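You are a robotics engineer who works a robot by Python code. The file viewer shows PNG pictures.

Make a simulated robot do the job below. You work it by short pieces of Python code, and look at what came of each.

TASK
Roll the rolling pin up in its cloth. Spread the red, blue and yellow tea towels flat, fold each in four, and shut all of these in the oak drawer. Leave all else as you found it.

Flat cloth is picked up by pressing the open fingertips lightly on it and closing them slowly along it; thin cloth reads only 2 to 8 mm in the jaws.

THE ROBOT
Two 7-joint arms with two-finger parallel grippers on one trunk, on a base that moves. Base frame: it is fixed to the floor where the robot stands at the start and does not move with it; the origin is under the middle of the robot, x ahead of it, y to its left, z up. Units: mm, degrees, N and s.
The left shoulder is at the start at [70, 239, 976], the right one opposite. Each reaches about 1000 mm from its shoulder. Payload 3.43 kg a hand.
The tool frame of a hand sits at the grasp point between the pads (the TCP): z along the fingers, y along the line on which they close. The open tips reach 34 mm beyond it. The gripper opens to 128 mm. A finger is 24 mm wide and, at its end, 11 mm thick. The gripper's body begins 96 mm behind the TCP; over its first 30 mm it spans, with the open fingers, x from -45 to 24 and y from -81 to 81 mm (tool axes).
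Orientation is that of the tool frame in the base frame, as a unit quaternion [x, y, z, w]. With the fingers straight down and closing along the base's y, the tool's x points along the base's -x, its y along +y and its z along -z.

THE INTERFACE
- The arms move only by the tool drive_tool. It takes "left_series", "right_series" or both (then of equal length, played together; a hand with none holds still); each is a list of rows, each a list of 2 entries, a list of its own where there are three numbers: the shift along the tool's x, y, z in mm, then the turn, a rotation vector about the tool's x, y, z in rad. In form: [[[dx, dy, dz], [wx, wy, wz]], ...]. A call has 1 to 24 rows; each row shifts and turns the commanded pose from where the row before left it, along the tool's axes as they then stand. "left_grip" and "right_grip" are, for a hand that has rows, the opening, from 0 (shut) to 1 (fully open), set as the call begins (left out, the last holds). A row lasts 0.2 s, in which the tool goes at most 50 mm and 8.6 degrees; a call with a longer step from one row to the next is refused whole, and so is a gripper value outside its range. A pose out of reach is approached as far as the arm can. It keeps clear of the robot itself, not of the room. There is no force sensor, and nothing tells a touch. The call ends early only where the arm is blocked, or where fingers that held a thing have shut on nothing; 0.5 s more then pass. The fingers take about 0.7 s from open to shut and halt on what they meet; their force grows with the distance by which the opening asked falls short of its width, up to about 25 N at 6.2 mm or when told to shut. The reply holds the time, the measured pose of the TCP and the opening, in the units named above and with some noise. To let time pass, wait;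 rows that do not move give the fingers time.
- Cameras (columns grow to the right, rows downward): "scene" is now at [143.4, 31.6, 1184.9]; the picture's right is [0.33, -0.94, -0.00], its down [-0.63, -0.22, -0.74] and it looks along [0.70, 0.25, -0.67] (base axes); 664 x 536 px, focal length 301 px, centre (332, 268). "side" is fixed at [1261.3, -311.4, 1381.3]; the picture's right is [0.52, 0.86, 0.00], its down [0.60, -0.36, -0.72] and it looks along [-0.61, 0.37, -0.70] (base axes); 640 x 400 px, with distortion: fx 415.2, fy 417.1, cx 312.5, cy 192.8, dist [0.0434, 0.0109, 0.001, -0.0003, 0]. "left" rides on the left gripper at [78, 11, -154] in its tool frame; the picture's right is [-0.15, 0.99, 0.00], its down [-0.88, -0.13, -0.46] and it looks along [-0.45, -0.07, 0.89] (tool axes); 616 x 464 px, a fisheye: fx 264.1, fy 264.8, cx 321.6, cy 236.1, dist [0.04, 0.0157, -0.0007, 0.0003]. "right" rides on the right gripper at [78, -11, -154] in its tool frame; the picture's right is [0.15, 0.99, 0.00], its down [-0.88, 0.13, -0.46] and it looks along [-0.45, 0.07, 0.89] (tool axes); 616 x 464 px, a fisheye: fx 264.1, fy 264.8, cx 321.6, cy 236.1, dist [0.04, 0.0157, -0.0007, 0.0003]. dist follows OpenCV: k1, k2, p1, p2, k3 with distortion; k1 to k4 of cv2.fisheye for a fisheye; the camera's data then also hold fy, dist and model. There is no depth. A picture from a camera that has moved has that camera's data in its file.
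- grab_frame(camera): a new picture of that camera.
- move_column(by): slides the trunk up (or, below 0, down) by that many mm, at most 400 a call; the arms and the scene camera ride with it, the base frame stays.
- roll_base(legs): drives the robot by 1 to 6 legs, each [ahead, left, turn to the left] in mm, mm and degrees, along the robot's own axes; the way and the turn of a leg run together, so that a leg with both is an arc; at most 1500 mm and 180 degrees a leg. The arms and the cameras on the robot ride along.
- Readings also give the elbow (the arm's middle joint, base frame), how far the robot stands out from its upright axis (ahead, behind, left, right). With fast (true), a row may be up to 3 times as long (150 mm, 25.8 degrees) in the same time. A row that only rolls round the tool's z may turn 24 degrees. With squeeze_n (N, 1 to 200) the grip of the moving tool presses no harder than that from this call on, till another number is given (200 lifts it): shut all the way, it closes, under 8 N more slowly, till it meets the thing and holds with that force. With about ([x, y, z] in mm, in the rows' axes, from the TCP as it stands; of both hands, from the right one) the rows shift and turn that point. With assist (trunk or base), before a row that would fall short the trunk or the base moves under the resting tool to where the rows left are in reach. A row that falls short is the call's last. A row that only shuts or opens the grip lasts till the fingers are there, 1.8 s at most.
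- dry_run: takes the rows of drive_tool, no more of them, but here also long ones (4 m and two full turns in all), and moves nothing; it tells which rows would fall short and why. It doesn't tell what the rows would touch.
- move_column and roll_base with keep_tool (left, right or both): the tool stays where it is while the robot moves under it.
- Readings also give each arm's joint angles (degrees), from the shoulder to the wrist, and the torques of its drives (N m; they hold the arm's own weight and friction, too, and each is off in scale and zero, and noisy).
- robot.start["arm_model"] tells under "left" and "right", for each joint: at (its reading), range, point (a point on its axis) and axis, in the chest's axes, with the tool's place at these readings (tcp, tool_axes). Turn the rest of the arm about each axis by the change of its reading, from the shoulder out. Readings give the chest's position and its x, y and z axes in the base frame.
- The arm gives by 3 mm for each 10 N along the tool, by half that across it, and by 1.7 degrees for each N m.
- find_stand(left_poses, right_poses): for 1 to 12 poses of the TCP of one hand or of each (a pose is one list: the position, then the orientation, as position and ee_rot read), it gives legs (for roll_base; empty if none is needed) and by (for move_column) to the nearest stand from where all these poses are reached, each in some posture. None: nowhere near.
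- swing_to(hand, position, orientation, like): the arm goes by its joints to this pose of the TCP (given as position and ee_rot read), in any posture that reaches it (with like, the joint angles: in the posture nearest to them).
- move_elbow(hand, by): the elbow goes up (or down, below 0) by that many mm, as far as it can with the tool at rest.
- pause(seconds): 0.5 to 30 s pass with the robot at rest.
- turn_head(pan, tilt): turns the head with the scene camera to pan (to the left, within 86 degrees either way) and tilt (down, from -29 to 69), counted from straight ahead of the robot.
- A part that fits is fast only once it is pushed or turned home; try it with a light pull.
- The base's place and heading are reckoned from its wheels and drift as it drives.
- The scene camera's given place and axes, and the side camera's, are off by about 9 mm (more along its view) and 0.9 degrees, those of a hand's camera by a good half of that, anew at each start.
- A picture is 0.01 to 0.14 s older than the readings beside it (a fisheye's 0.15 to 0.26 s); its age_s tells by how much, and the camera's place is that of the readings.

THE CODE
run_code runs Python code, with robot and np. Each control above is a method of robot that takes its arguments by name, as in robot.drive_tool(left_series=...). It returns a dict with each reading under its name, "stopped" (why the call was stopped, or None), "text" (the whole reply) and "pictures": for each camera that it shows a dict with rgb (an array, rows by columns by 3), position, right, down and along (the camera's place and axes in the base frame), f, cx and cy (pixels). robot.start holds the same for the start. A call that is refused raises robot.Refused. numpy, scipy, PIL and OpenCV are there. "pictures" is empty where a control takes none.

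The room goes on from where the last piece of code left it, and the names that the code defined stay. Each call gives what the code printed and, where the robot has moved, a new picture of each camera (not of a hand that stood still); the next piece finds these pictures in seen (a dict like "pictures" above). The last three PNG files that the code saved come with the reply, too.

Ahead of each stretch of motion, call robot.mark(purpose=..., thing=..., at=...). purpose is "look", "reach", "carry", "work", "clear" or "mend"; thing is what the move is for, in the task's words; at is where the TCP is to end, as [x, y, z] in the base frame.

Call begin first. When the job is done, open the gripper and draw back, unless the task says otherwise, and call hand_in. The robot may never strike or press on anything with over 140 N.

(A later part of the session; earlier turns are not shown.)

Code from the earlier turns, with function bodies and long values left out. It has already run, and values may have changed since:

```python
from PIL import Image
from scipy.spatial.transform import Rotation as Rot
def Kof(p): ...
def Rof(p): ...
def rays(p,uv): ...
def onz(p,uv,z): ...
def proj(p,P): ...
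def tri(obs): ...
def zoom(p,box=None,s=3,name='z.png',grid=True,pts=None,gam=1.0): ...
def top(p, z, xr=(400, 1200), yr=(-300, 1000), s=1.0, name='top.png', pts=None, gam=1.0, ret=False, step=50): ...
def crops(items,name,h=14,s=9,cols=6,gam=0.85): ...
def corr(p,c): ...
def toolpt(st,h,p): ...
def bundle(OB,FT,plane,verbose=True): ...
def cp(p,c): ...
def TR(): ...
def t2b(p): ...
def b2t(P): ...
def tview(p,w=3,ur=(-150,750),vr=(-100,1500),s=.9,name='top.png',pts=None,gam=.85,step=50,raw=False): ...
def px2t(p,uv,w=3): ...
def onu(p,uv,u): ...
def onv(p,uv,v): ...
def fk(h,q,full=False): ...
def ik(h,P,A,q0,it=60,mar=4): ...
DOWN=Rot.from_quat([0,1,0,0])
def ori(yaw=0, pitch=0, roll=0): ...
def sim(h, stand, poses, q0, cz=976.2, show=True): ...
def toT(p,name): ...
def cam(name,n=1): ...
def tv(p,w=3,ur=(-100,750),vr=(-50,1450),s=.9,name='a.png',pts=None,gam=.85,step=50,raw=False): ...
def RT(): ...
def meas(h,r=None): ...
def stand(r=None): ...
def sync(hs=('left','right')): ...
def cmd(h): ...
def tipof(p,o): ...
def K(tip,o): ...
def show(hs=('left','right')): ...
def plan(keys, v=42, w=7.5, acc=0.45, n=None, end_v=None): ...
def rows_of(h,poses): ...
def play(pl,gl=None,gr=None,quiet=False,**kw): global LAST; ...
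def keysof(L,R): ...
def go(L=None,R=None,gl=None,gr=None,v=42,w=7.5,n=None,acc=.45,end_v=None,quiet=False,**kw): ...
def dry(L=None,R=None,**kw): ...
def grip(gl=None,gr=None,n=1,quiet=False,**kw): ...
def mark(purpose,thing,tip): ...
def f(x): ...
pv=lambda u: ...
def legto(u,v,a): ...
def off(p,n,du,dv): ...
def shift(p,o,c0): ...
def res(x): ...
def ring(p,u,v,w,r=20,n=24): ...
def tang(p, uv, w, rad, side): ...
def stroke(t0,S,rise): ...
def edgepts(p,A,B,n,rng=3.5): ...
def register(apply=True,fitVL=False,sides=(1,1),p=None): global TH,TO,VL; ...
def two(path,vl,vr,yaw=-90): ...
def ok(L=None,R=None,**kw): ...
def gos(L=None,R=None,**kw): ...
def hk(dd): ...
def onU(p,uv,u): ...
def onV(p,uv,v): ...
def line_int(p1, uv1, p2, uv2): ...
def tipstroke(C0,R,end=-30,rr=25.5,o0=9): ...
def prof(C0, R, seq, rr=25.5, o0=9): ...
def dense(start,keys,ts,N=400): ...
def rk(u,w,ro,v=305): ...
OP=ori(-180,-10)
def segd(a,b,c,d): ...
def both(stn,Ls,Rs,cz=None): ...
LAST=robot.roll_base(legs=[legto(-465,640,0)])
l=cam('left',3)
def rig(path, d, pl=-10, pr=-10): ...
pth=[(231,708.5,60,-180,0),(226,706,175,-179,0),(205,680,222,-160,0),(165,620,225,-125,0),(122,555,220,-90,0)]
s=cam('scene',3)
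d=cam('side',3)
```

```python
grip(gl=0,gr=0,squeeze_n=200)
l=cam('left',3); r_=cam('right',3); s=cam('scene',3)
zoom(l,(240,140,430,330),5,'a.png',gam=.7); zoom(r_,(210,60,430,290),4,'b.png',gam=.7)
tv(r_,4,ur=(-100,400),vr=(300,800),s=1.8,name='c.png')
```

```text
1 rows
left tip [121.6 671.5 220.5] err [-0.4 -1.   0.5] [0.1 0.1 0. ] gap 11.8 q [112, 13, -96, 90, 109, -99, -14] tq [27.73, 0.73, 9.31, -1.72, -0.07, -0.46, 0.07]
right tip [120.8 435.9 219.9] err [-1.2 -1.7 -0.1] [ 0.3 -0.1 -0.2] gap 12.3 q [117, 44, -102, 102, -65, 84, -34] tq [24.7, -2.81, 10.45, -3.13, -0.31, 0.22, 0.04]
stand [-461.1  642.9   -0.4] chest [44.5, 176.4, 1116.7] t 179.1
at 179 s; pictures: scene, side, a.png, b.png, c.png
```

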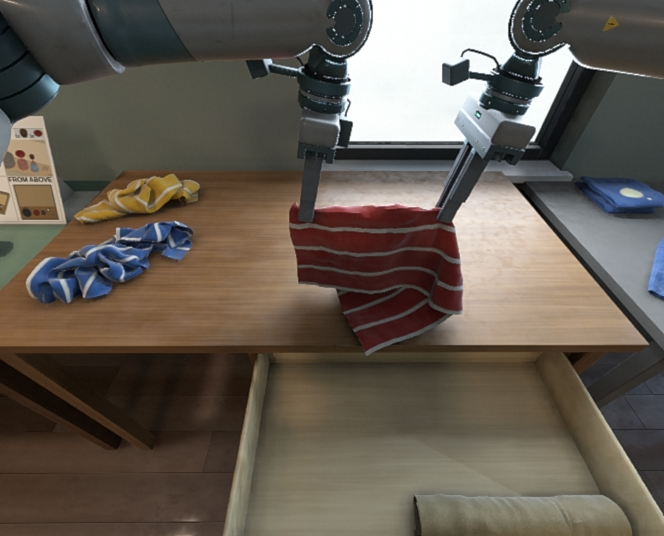

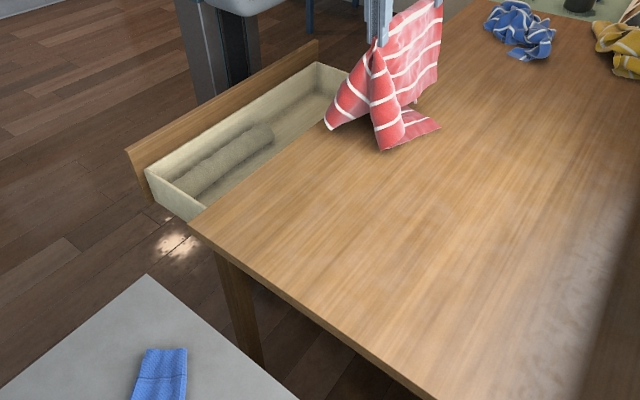

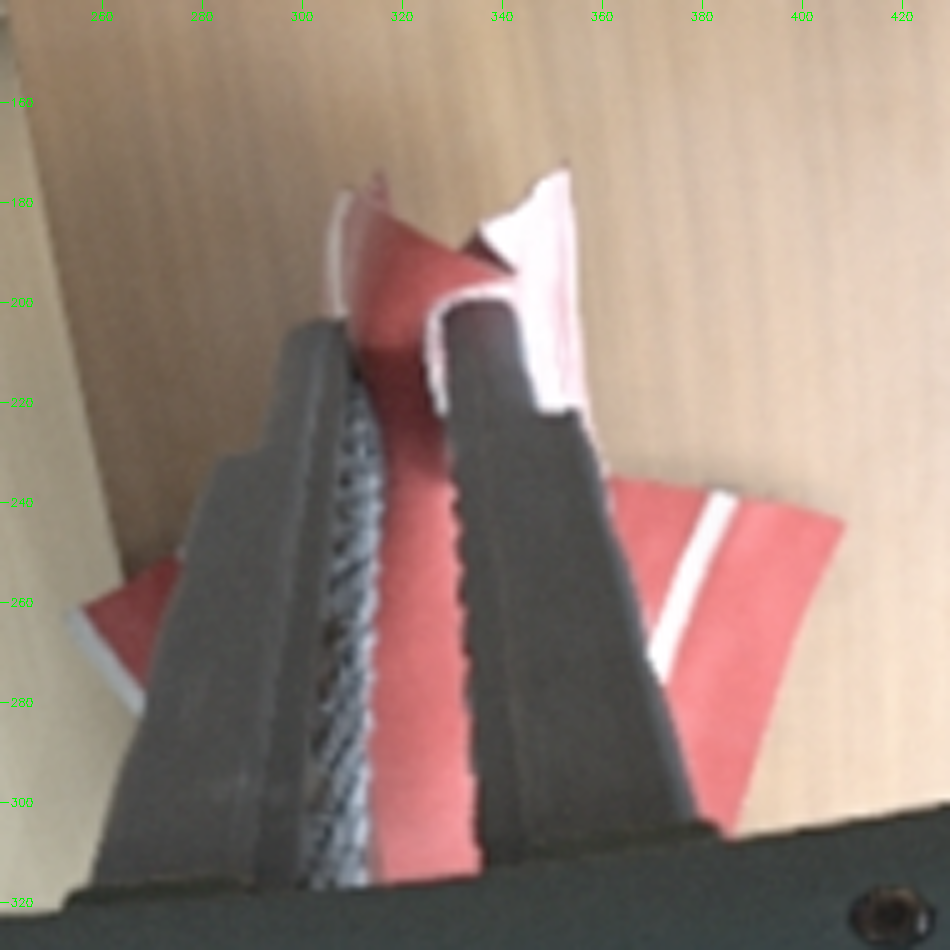

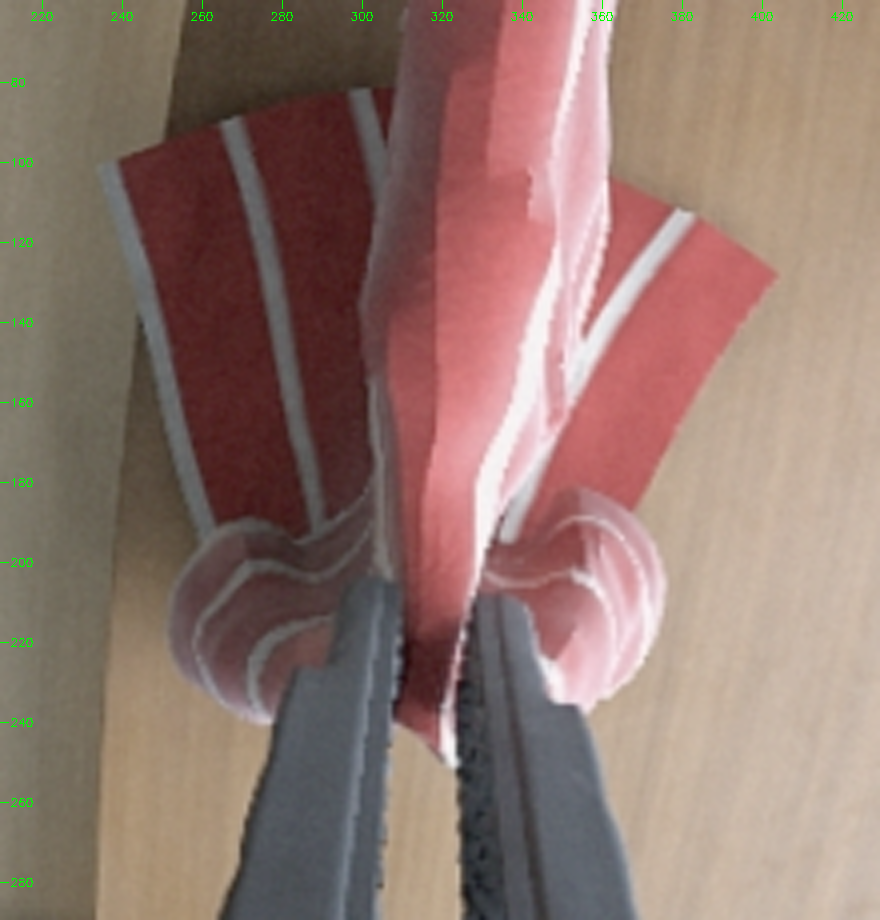

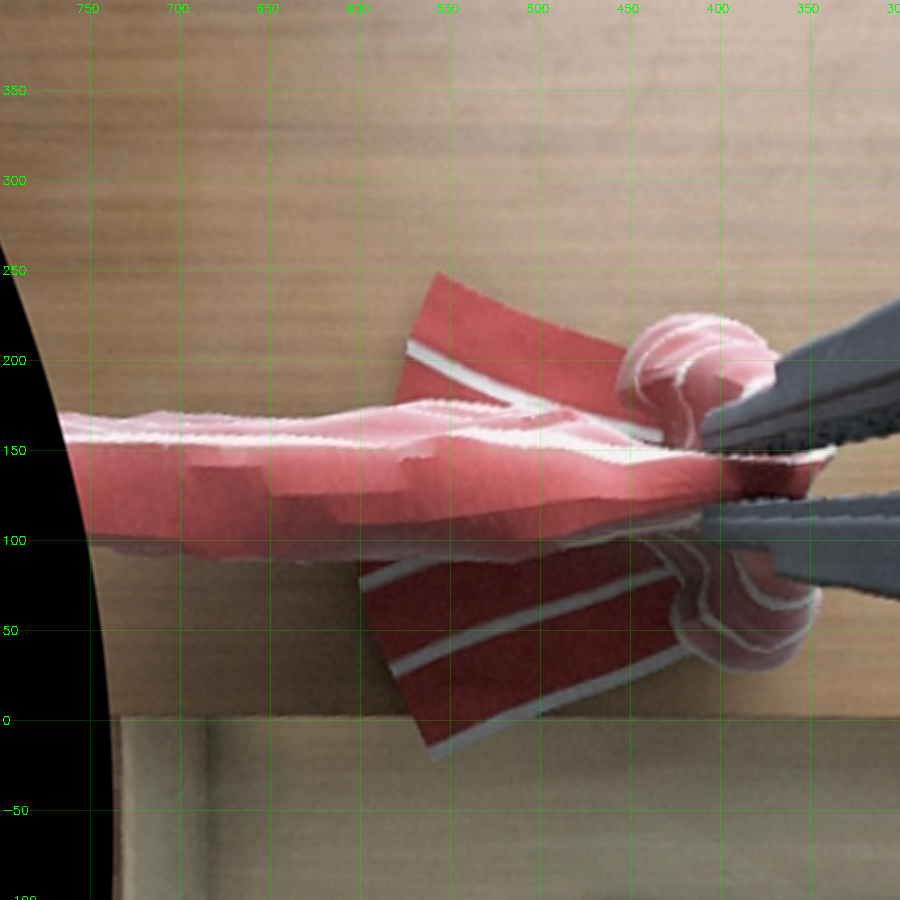

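```python
mark('mend','red tea towel',(170,365,90))
Rk=[K((118,432,235),ori(-90,-10)),K((40,300,225),ori(-90,-8)),K((-70,245,170),ori(-90,0)),K((-85,250,130),ori(-90,0))]
Lk=[K((122,670,221),ori(-90,-10)),K((135,580,235),ori(-90,0)),K((165,400,205),ori(-90,18)),K((170,355,70),ori(-90,22))]
print(ok(L=Lk,R=Rk,v=32))
grip(gr=50,quiet=True)
gos(L=Lk,R=Rk,v=32,end_v=.3)
```

```text
True
18 rows
left tip [170.  354.4  69. ] err [-0.1 -0.7 -1. ] [ 0.1 -0.2 -0.1] gap 11.8 q [92, -11, -93, 59, 101, -68, -21] tq [29.23, -0.88, 9.72, 0.45, 0.24, 0.47, 0.05]
right tip [-85.9 248.4 129.1] err [-1.  -1.9 -0.9] [ 0.4 -0.2 -0.3] gap 50.4 q [119, 80, -106, 137, -77, 95, -32] tq [11.42, -8.15, 8.79, -1.88, -0.11, 0.19, 0.04]
stand [-461.1  642.9   -0.4] chest [44.3, 174.4, 1116.6] t 184.3
at 184 s; pictures: scene, right, left, side
```

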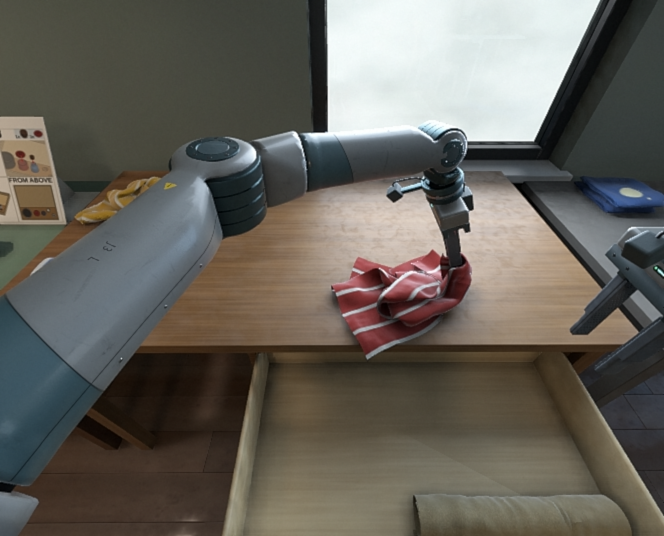

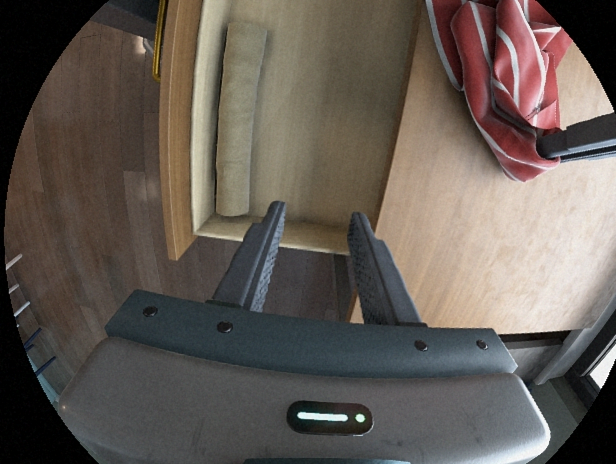

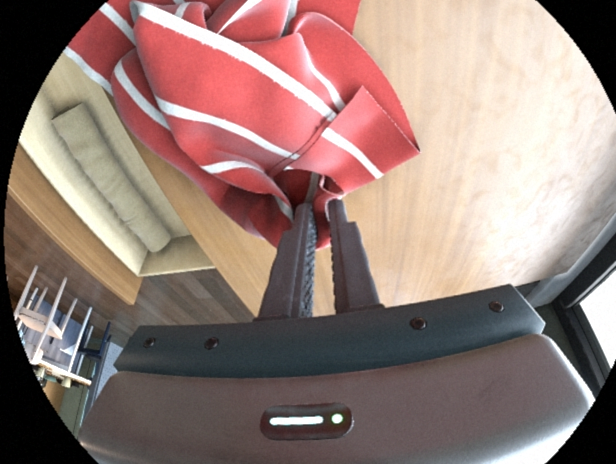

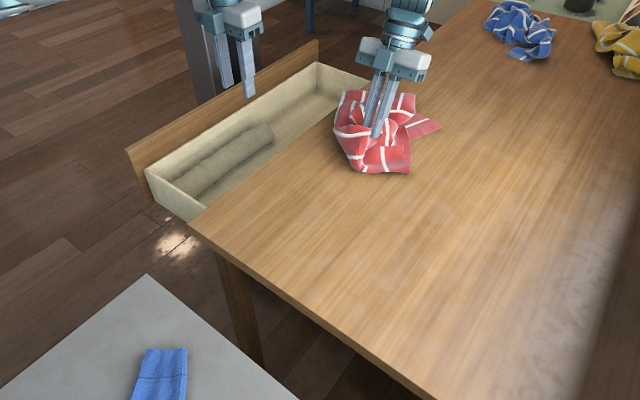

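```python
mark('mend','red tea towel',(235,565,150))
grip(gl=50,quiet=True)
gos(L=[K((172,362,135),ori(-90,18)),K((220,500,140),ori(-100,6)),K((232,560,115),ori(-108,0))],v=38)
l=cam('left',3); s=cam('scene',3); d=cam('side',3)
tv(l,4,ur=(-80,380),vr=(300,760),s=2,name='a.png'); tv(s,4,ur=(-80,380),vr=(300,760),s=2,name='b.png'); zoom(d,(310,70,470,190),6,'c.png')
```

```text
9 rows
left tip [231.9 559.1 114.9] err [-0.1 -1.  -0.1] [ 0.2 -0.1  0.2] gap 49.8 q [100, -1, -97, 59, 102, -89, -48] tq [31.93, 0.54, 8.32, -0.44, 0.06, -0.06, 0.05]
stand [-461.1  642.9   -0.4] chest [44.2, 175.0, 1117.5] t 187.2
at 187 s; pictures: scene, left, side, a.png, b.png, c.png
```

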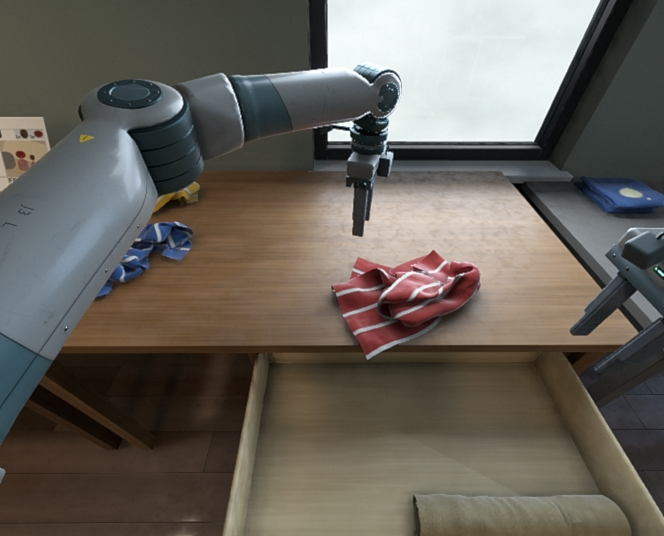

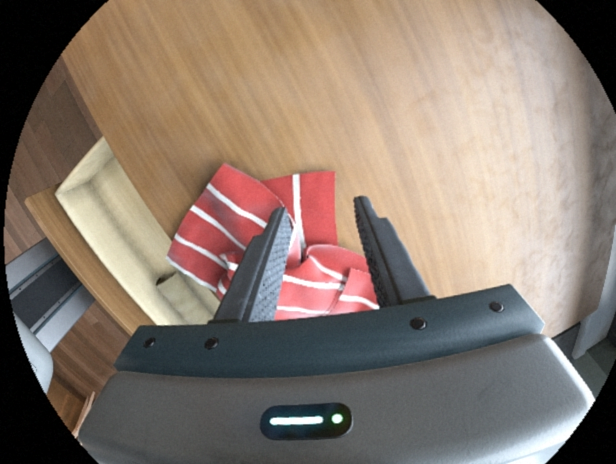

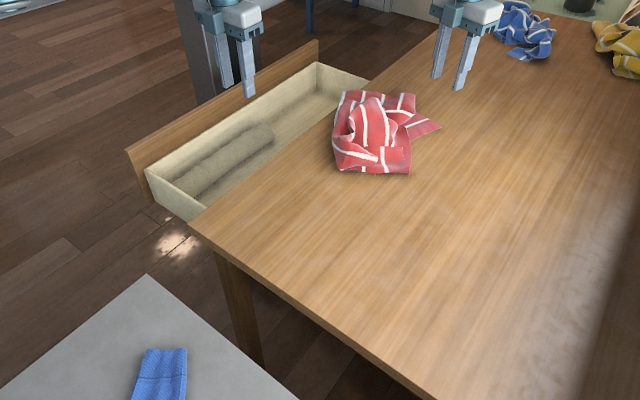

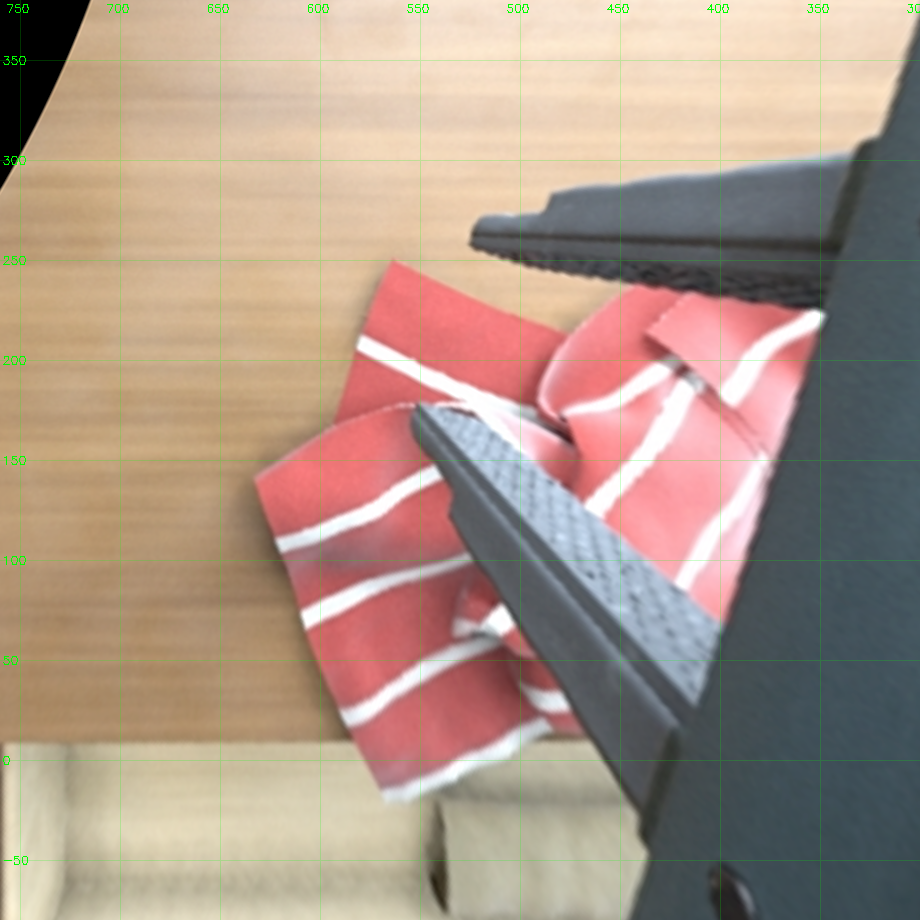

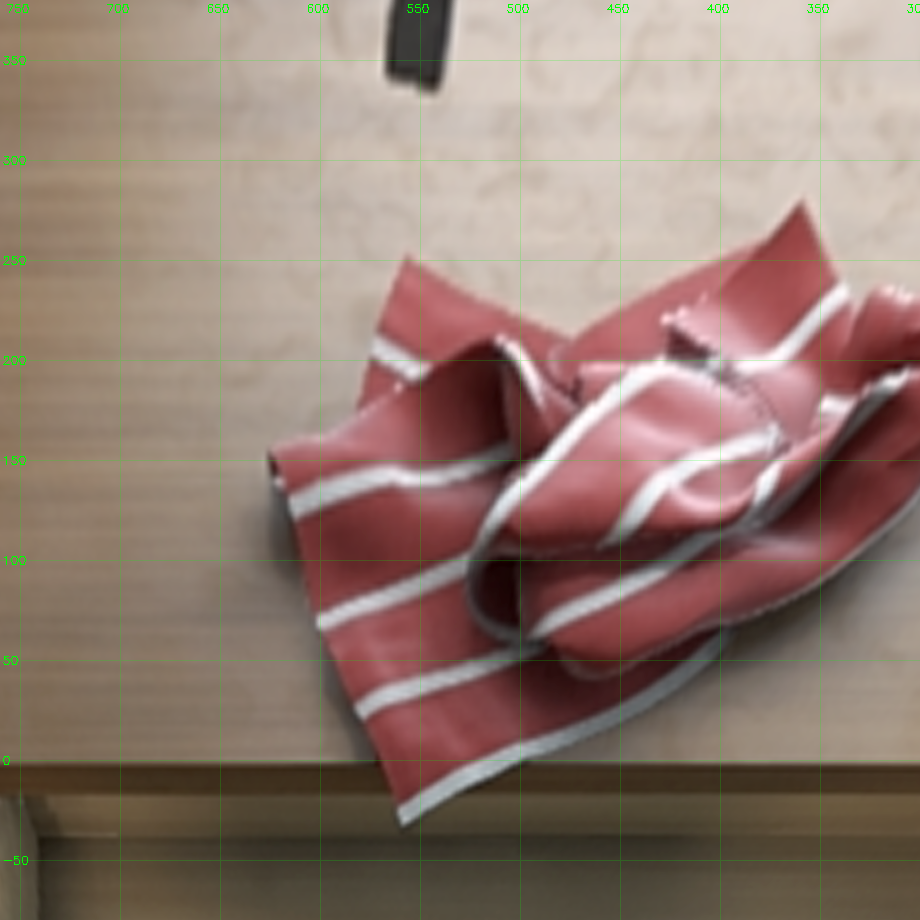

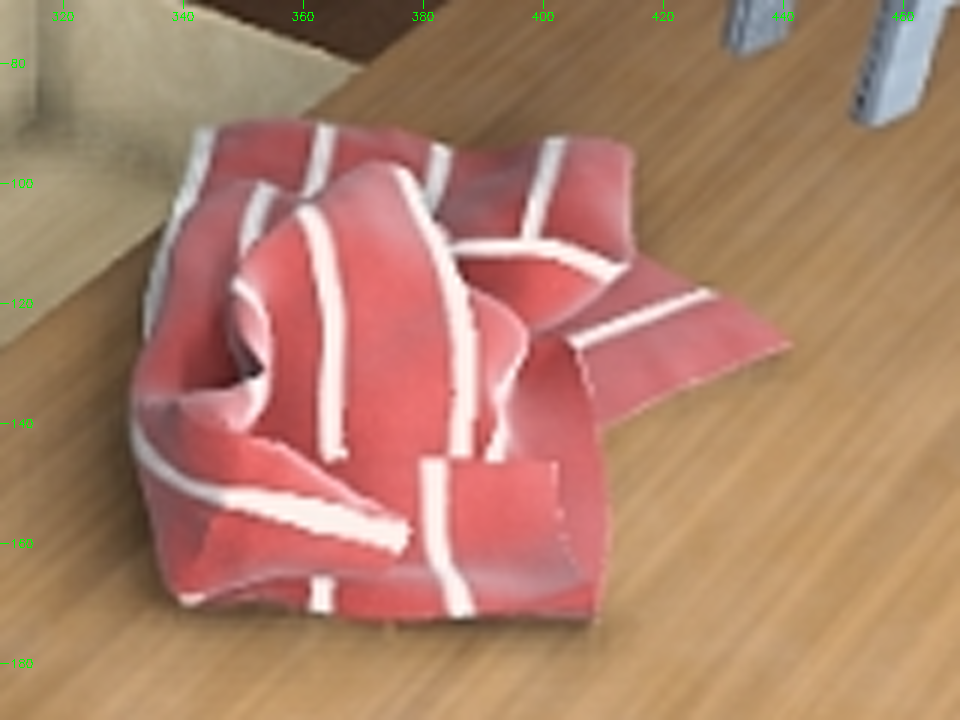

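```python
import inspect
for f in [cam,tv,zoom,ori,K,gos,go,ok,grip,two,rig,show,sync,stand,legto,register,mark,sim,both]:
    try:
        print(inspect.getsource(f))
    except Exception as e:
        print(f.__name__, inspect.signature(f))
show()
```

```text
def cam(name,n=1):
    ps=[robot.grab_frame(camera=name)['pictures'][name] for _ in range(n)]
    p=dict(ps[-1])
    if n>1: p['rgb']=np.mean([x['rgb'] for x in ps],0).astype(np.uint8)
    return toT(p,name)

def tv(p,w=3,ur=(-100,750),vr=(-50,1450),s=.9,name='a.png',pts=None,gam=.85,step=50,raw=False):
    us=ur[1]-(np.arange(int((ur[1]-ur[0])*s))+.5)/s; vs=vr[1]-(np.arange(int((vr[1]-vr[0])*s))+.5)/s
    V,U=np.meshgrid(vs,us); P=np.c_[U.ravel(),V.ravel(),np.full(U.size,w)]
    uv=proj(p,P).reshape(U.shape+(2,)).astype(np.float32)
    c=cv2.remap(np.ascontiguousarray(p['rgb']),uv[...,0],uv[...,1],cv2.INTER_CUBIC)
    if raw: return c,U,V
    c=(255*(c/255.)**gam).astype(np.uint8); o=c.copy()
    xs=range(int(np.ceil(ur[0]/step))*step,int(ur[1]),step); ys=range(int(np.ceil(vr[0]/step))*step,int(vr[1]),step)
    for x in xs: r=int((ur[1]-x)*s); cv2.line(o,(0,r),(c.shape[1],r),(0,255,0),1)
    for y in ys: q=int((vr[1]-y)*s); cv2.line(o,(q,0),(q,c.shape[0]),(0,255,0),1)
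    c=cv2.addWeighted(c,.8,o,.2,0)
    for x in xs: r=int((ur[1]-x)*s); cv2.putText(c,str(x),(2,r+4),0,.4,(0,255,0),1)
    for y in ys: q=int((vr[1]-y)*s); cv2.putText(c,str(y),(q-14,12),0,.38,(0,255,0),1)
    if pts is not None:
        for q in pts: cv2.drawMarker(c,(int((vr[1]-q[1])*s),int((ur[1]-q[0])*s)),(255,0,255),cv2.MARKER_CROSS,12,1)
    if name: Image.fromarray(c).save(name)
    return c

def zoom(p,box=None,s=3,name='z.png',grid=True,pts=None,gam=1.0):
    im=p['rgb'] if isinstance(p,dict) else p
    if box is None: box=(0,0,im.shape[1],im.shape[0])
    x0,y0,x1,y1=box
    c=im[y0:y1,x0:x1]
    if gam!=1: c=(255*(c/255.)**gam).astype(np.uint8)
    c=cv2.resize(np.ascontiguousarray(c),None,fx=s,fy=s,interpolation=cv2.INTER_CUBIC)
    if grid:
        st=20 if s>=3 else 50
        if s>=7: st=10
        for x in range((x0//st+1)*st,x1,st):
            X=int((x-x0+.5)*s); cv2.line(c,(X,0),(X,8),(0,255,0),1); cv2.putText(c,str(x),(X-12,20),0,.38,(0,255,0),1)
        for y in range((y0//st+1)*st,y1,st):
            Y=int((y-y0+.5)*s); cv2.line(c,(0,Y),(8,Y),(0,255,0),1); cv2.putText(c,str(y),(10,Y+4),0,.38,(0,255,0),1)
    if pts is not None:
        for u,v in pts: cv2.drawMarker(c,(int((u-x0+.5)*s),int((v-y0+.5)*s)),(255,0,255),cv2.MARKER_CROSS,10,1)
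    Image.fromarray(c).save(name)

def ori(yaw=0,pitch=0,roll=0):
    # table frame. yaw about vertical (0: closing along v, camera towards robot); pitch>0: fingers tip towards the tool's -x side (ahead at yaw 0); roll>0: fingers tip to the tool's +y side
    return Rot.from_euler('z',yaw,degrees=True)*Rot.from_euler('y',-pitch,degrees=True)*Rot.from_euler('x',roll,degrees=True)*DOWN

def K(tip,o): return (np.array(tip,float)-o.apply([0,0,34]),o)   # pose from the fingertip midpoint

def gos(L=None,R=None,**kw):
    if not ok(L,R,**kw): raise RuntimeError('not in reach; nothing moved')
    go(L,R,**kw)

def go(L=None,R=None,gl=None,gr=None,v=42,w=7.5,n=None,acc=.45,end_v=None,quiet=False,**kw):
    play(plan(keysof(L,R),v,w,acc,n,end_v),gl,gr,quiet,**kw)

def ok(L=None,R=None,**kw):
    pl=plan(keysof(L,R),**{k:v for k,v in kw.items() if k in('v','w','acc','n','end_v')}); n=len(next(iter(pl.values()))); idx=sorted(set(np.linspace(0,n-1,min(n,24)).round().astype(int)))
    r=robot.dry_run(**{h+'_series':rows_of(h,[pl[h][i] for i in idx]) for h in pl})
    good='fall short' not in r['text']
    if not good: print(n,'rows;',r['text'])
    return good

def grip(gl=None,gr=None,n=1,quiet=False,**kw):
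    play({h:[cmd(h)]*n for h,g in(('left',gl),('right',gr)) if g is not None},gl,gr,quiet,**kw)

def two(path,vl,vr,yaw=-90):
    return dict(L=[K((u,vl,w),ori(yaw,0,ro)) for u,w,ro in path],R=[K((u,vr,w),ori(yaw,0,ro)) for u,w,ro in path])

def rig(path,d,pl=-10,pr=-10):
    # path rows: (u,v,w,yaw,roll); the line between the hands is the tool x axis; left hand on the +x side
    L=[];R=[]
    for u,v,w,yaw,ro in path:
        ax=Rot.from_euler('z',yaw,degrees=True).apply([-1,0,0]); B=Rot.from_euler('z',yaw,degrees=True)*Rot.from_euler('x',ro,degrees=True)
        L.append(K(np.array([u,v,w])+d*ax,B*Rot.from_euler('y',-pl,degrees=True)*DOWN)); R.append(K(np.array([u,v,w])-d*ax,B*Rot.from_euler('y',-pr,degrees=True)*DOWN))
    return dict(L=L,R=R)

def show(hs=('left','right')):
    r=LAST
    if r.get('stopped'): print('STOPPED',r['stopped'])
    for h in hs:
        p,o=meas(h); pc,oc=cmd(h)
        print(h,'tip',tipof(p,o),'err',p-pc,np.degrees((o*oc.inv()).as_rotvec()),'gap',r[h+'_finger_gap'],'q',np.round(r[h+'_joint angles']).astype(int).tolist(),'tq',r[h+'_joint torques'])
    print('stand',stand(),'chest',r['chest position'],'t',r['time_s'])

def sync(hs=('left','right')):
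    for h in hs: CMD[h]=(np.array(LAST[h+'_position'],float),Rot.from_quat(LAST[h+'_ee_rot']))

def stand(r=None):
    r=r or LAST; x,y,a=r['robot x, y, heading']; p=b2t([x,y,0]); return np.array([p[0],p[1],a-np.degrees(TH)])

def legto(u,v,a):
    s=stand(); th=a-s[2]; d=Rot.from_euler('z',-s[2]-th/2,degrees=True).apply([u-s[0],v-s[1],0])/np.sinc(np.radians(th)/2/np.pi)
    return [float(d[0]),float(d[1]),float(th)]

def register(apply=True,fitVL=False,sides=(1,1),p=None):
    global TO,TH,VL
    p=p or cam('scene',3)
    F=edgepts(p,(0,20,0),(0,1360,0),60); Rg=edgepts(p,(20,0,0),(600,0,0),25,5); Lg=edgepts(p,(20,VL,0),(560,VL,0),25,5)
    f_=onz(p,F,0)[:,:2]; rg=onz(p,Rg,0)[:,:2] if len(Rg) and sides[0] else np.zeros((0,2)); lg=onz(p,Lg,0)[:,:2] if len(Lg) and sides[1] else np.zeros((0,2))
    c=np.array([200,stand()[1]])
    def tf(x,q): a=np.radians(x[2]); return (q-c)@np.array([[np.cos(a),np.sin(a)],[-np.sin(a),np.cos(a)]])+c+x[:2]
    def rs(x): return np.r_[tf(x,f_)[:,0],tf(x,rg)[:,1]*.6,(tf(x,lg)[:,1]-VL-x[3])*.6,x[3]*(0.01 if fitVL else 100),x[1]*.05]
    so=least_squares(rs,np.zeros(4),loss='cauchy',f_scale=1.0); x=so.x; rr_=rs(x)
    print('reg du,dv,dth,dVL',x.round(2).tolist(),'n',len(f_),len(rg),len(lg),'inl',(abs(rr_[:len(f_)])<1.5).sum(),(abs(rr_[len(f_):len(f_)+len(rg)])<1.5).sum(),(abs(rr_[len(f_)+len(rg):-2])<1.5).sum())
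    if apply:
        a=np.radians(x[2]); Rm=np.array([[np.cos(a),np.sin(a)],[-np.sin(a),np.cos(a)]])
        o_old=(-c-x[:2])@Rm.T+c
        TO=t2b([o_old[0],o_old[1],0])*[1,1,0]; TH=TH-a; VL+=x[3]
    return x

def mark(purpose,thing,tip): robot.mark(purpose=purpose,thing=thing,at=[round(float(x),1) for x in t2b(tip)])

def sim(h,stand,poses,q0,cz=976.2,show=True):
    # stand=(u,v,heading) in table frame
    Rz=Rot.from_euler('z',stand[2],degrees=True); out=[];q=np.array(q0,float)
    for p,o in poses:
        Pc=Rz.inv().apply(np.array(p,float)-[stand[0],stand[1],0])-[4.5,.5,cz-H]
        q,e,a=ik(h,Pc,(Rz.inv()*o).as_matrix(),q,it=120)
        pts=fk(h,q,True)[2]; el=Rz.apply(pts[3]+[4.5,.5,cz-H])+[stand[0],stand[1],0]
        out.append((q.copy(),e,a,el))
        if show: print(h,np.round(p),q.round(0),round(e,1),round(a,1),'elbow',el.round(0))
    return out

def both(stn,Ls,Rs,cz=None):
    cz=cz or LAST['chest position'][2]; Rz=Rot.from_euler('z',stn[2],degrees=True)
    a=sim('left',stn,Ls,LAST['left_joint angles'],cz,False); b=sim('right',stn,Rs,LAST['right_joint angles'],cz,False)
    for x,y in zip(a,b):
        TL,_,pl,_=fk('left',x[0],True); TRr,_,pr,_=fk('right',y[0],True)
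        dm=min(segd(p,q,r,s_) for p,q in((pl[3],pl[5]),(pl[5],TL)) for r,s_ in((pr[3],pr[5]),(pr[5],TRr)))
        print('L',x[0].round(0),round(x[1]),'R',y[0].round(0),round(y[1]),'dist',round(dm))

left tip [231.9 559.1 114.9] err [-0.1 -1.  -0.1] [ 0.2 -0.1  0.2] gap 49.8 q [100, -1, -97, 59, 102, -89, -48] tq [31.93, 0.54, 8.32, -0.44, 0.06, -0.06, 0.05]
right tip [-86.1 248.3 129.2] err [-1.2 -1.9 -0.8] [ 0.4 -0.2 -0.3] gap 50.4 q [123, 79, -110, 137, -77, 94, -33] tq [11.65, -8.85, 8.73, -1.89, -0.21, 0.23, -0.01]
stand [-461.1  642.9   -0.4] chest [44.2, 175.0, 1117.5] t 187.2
at 187 s; pictures: none, as the robot has not moved
```

```python
ps=cam('scene',3); pd=cam('side',3); pl_=cam('left',2); pr_=cam('right',2)
zoom(ps,None,2,'a.png'); zoom(pd,None,2,'b.png'); zoom(pl_,None,2,'c.png')
```

```text
at 187 s; pictures: a.png, b.png, c.png
```

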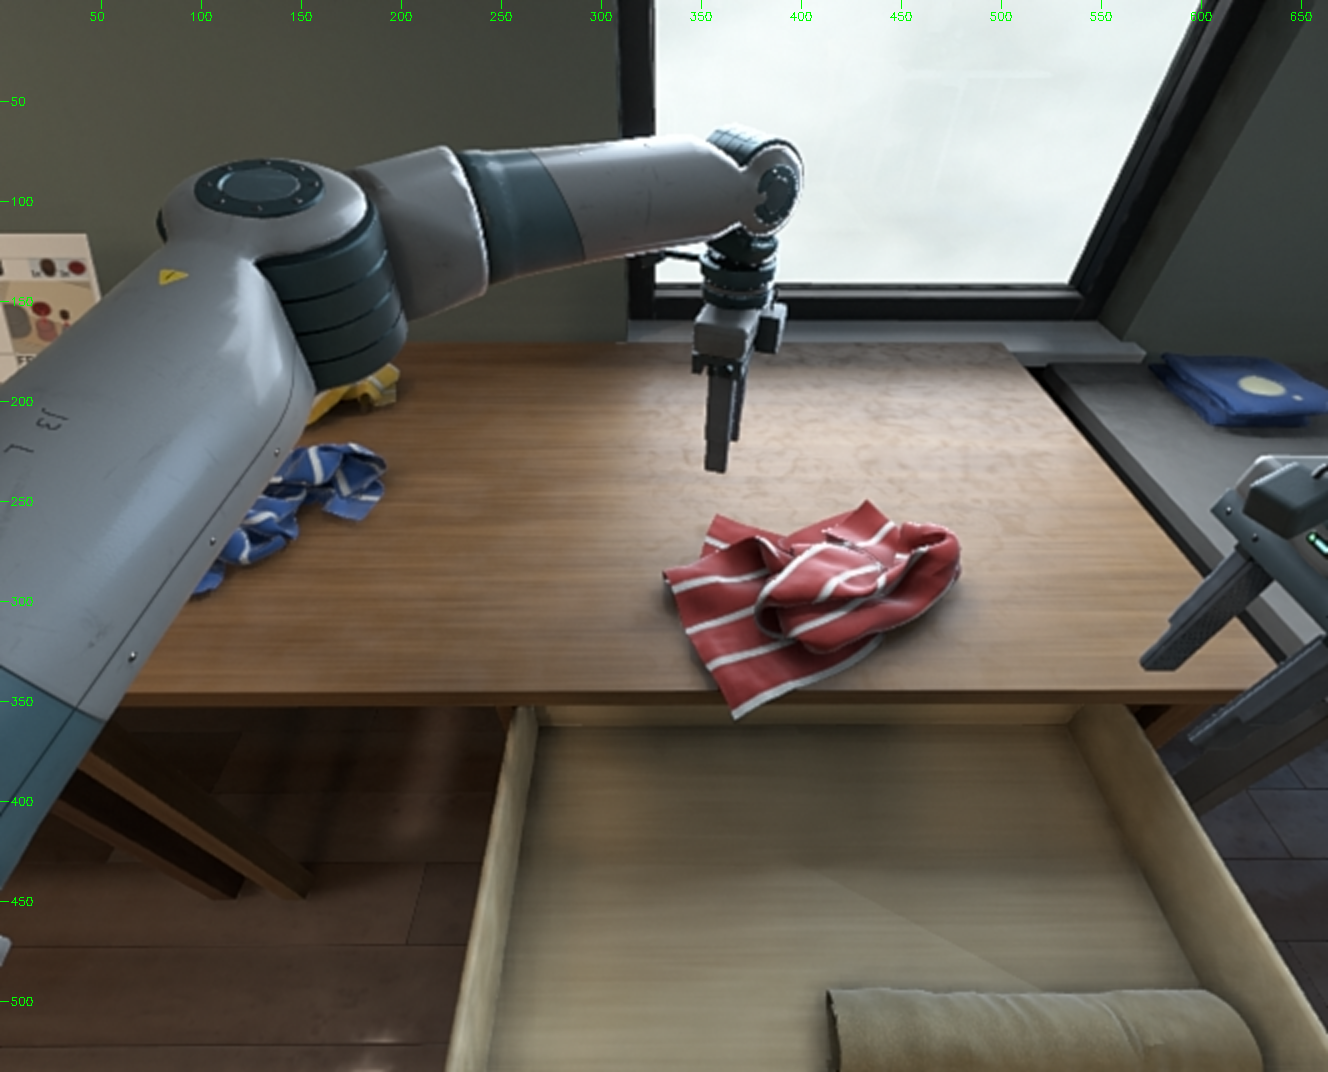

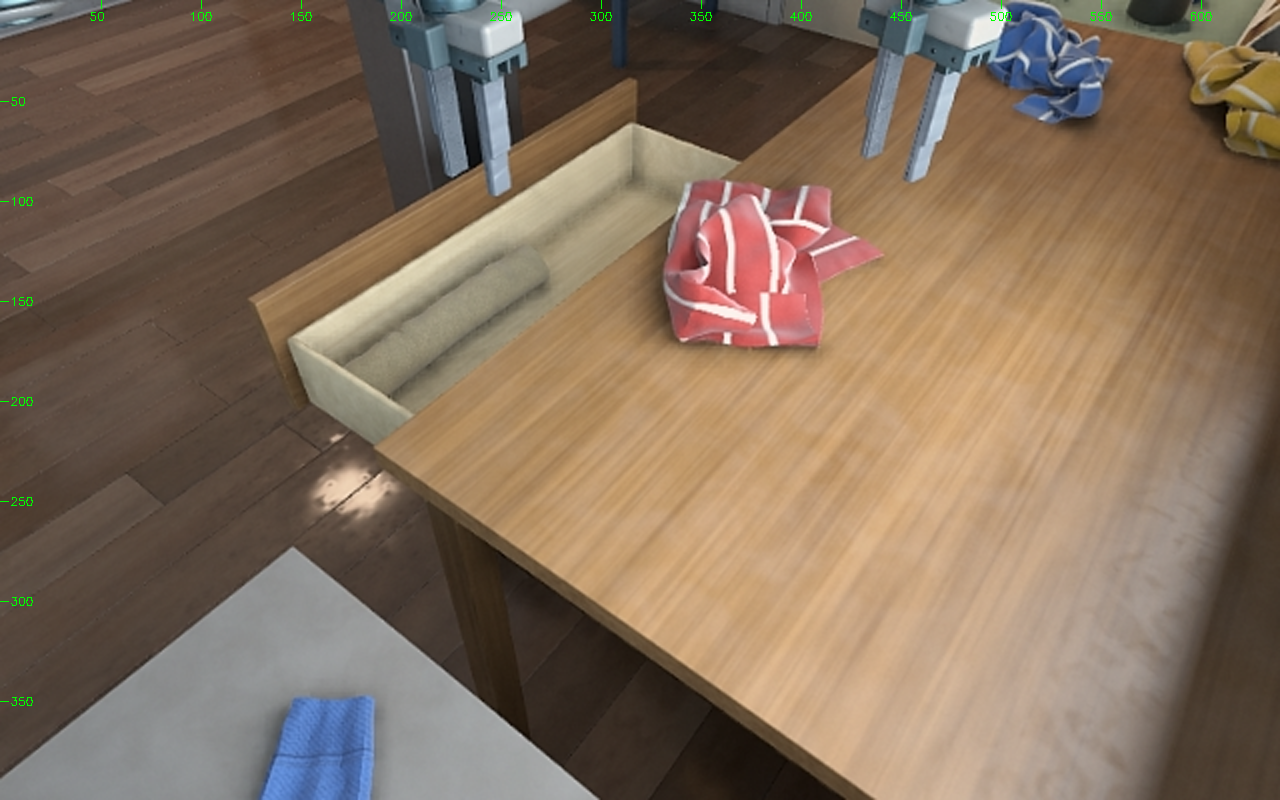

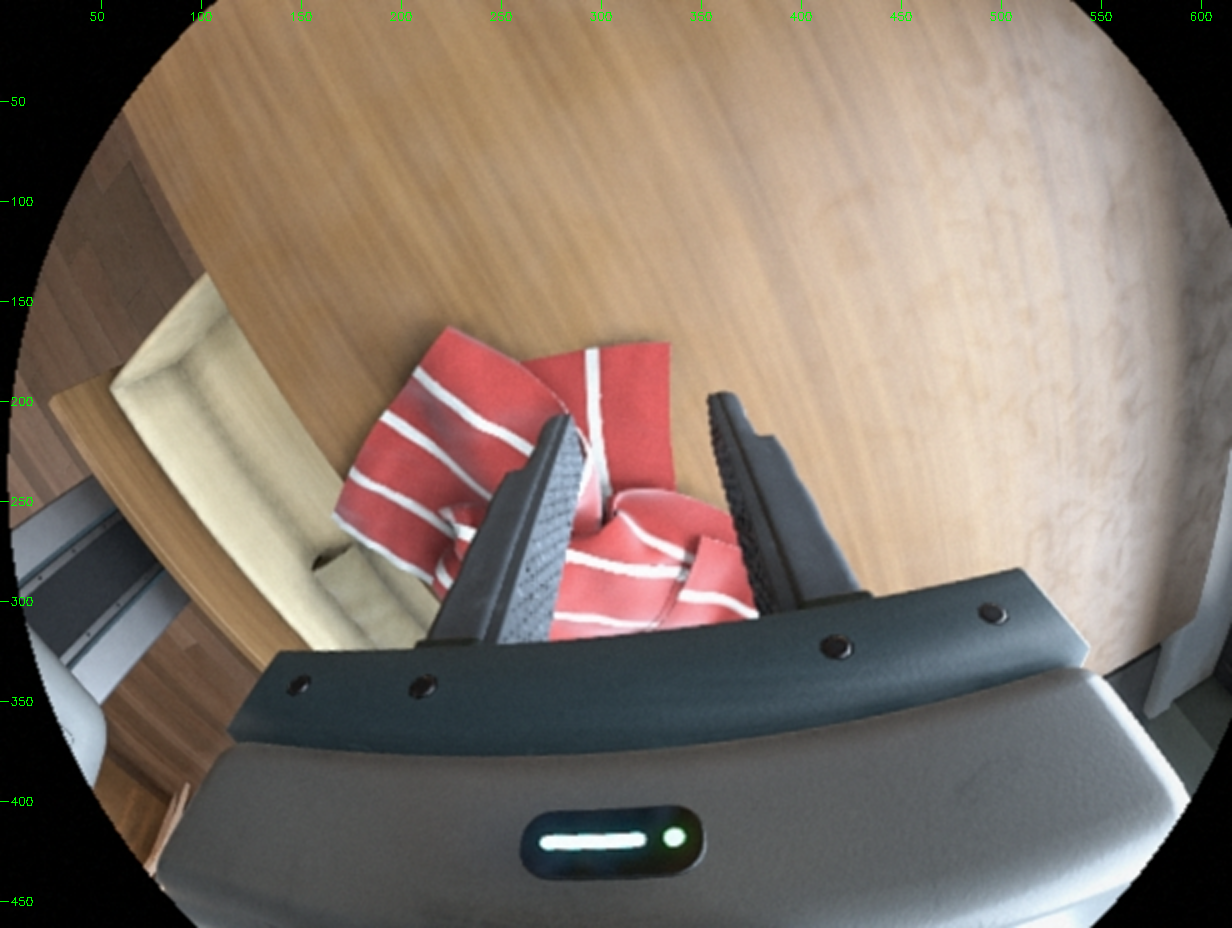

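```python
tv(ps,3,(-80,330),(260,700),2.4,'a.png'); tv(pl_,3,(-80,330),(260,700),2.4,'b.png')
```

```text
at 187 s; pictures: a.png, b.png
```

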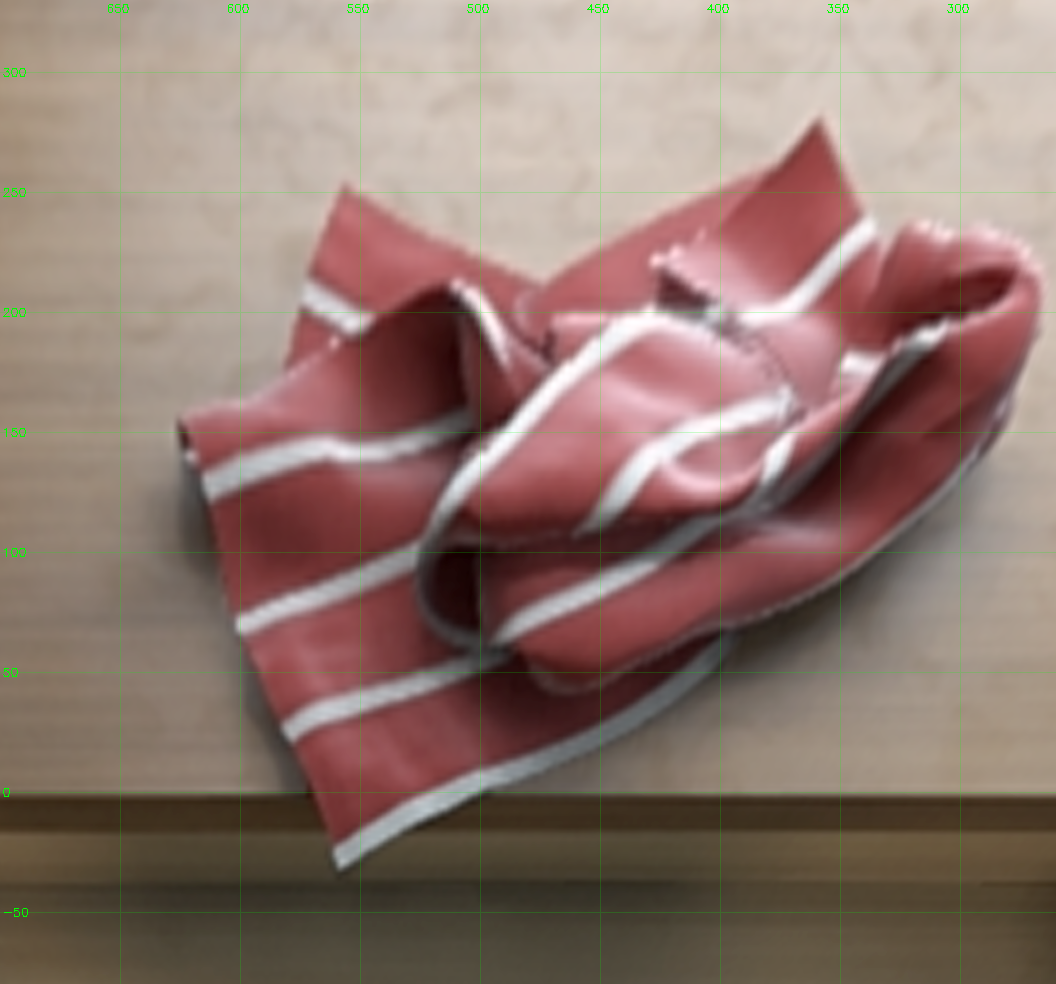

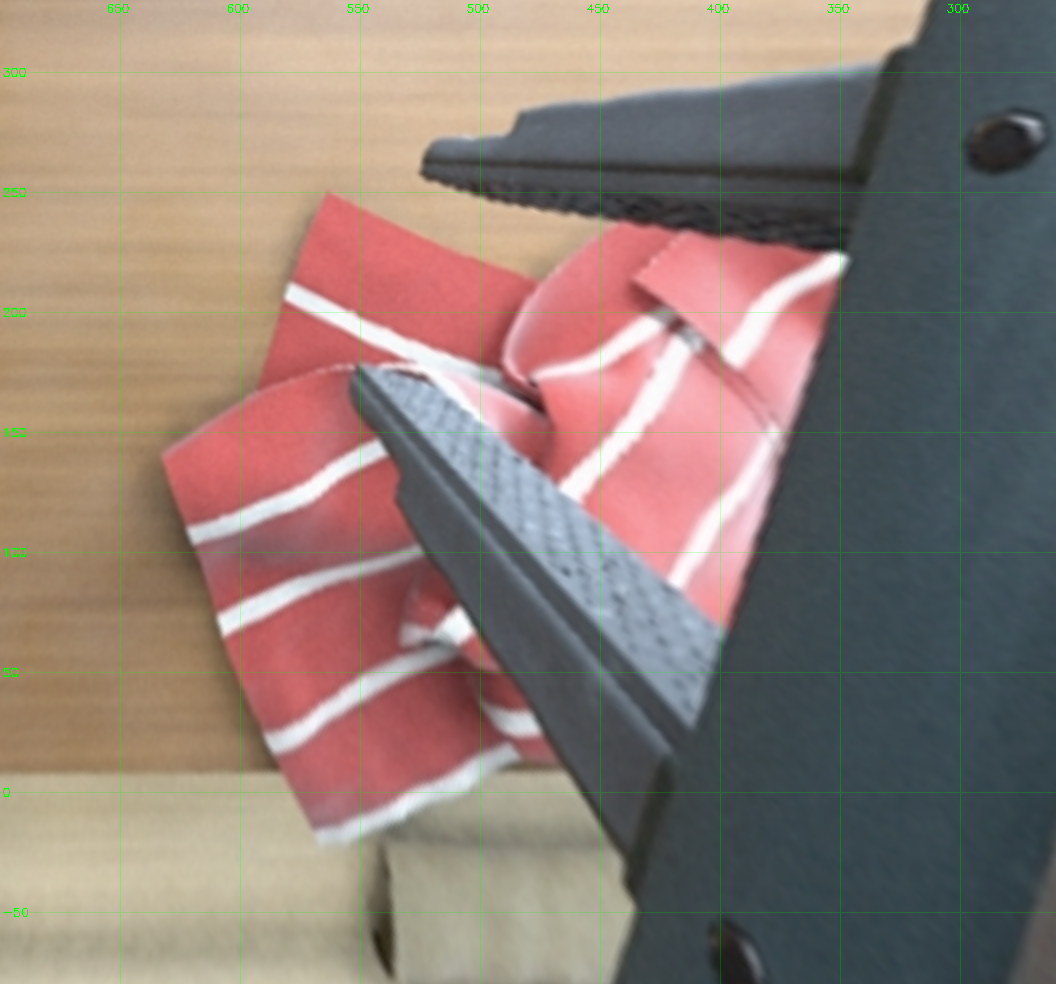

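```python
print(LAST['text'][:1500])
# config A: closing along the hem
LA=[K((215,555,60),ori(-110)),K((215,555,0),ori(-110))]
RA=[K((10,540,90),ori(-70)),K((38,564,0),ori(-68))]
print('A',ok(LA,RA))
# config B: closing across the hem
LB=[K((218,534,70),ori(-200,-5)),K((218,534,0),ori(-200,-5))]
RB=[K((0,500,90),ori(-150,-10)),K((24,545,0),ori(-158,-10))]
print('B',ok(LB,RB))
both(stand(),LA,RA); both(stand(),LB,RB)
```

```text
time_s: 187.2
left_position: [715.3, 354.5, 947.2]
left_ee_rot: [0.683, 0.73, 0.001, -0.001]
left_finger_gap: 49.8
left_joint angles: [99.6, -1.1, -96.9, 59.2, 101.7, -88.8, -47.8]
left_joint torques: [31.93, 0.54, 8.32, -0.44, 0.06, -0.06, 0.05]
left_elbow: [427.0, 539.0, 1186.0]
right_position: [534.1, -51.7, 961.5]
right_ee_rot: [0.564, 0.826, 0.003, -0.002]
right_finger_gap: 50.4
right_joint angles: [123.2, 79.4, -110.2, 137.4, -76.9, 93.8, -32.8]
right_joint torques: [11.65, -8.85, 8.73, -1.89, -0.21, 0.23, -0.01]
right_elbow: [432.0, -375.0, 1168.0]
left joints allow a turn about the tool's z of: [120.0, -240.0]
trunk travel left (down, up): [-598.0, 342.0]
robot x, y, heading: [40.1, 177.4, 21.2]
stands out: [760.0, 300.0, 300.0, 730.0]
chest position: [44.2, 175.0, 1117.5]
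chest axes: [[0.9327, 0.3607, -0.0037], [-0.3607, 0.9327, 0.0021], [0.0042, -0.0006, 1.0]]
head pan, tilt: [0.1, 45.1]
A True
B True
L [ 95.  -1. -98.  63.  98. -85. -46.] 0 R [ 108.   30. -105.  123.  -80.   77.  -21.] 0 dist 182
L [ 90.  -1. -99.  63.  94. -82. -46.] 0 R [  98.   26. -109.  117.  -90.   73.  -22.] 0 dist 146
L [  94.   -1.  -95.   67.   93.  -84. -132.] 0 R [ 109.   40. -107.  135.  -91.   72.   64.] 0 dist 221
L [  89.   -1.  -97.   66.   88.  -80. -132.] 0 R [  98.   31. -110.  129. -105.   71.   78.] 0 dist 196
at 187 s; pictures: scene, side
```

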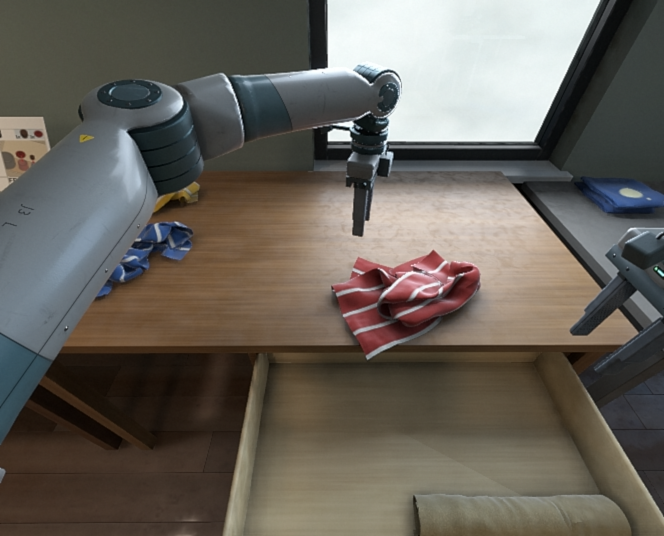

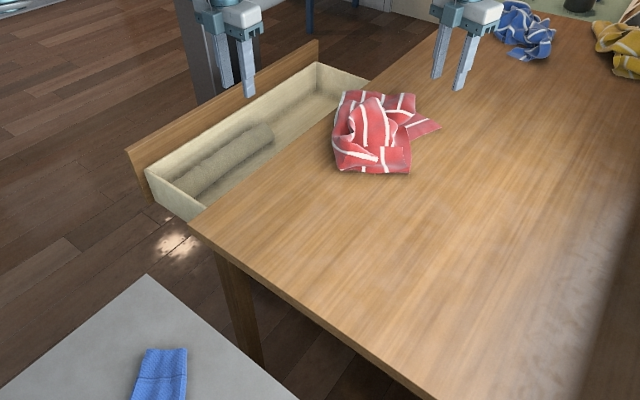

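```python
mark('mend','red tea towel (hem corners)',(215,555,0))
gos(L=[K((220,557,80),ori(-110)),K((214,555,28),ori(-111))],R=[K((-20,480,105),ori(-75)),K((37,564,28),ori(-68))],gl=48,gr=50)
pl_=cam('left',2); pr_=cam('right',2)
def fingerpts(tip,yaw,gap):
    y=ori(yaw).apply([0,1,0]); x=ori(yaw).apply([1,0,0]); return [np.array(tip)+s*y*(gap/2+t)+x*k for s in(-1,1) for t in(0,11) for k in(-12,12)]
a=tv(pl_,2,(140,290),(480,640),4,None,pts=fingerpts((214,555,0),-111,48)); b=tv(pr_,2,(-40,110),(480,640),4,None,pts=fingerpts((37,564,0),-68,50))
Image.fromarray(np.hstack([a,b])).save('a.png')
```

```text
11 rows
left tip [213.6 554.8  27.3] err [-0.3 -0.4 -0.7] [0.3 0.2 0.3] gap 46.8 q [93, 0, -100, 65, 97, -83, -46] tq [30.87, -0.32, 9.24, -0.04, -0.02, -0.17, 0.06]
right tip [ 36.3 563.   28.1] err [-0.8 -1.2  0.1] [ 0.2 -0.1 -0.3] gap 50.4 q [102, 26, -108, 118, -87, 73, -22] tq [25.6, 0.69, 9.93, -0.73, -0.18, 0.28, 0.04]
stand [-461.2  643.    -0.4] chest [44.8, 176.7, 1120.6] t 190.1
at 190 s; pictures: scene, right, left, side, a.png
```

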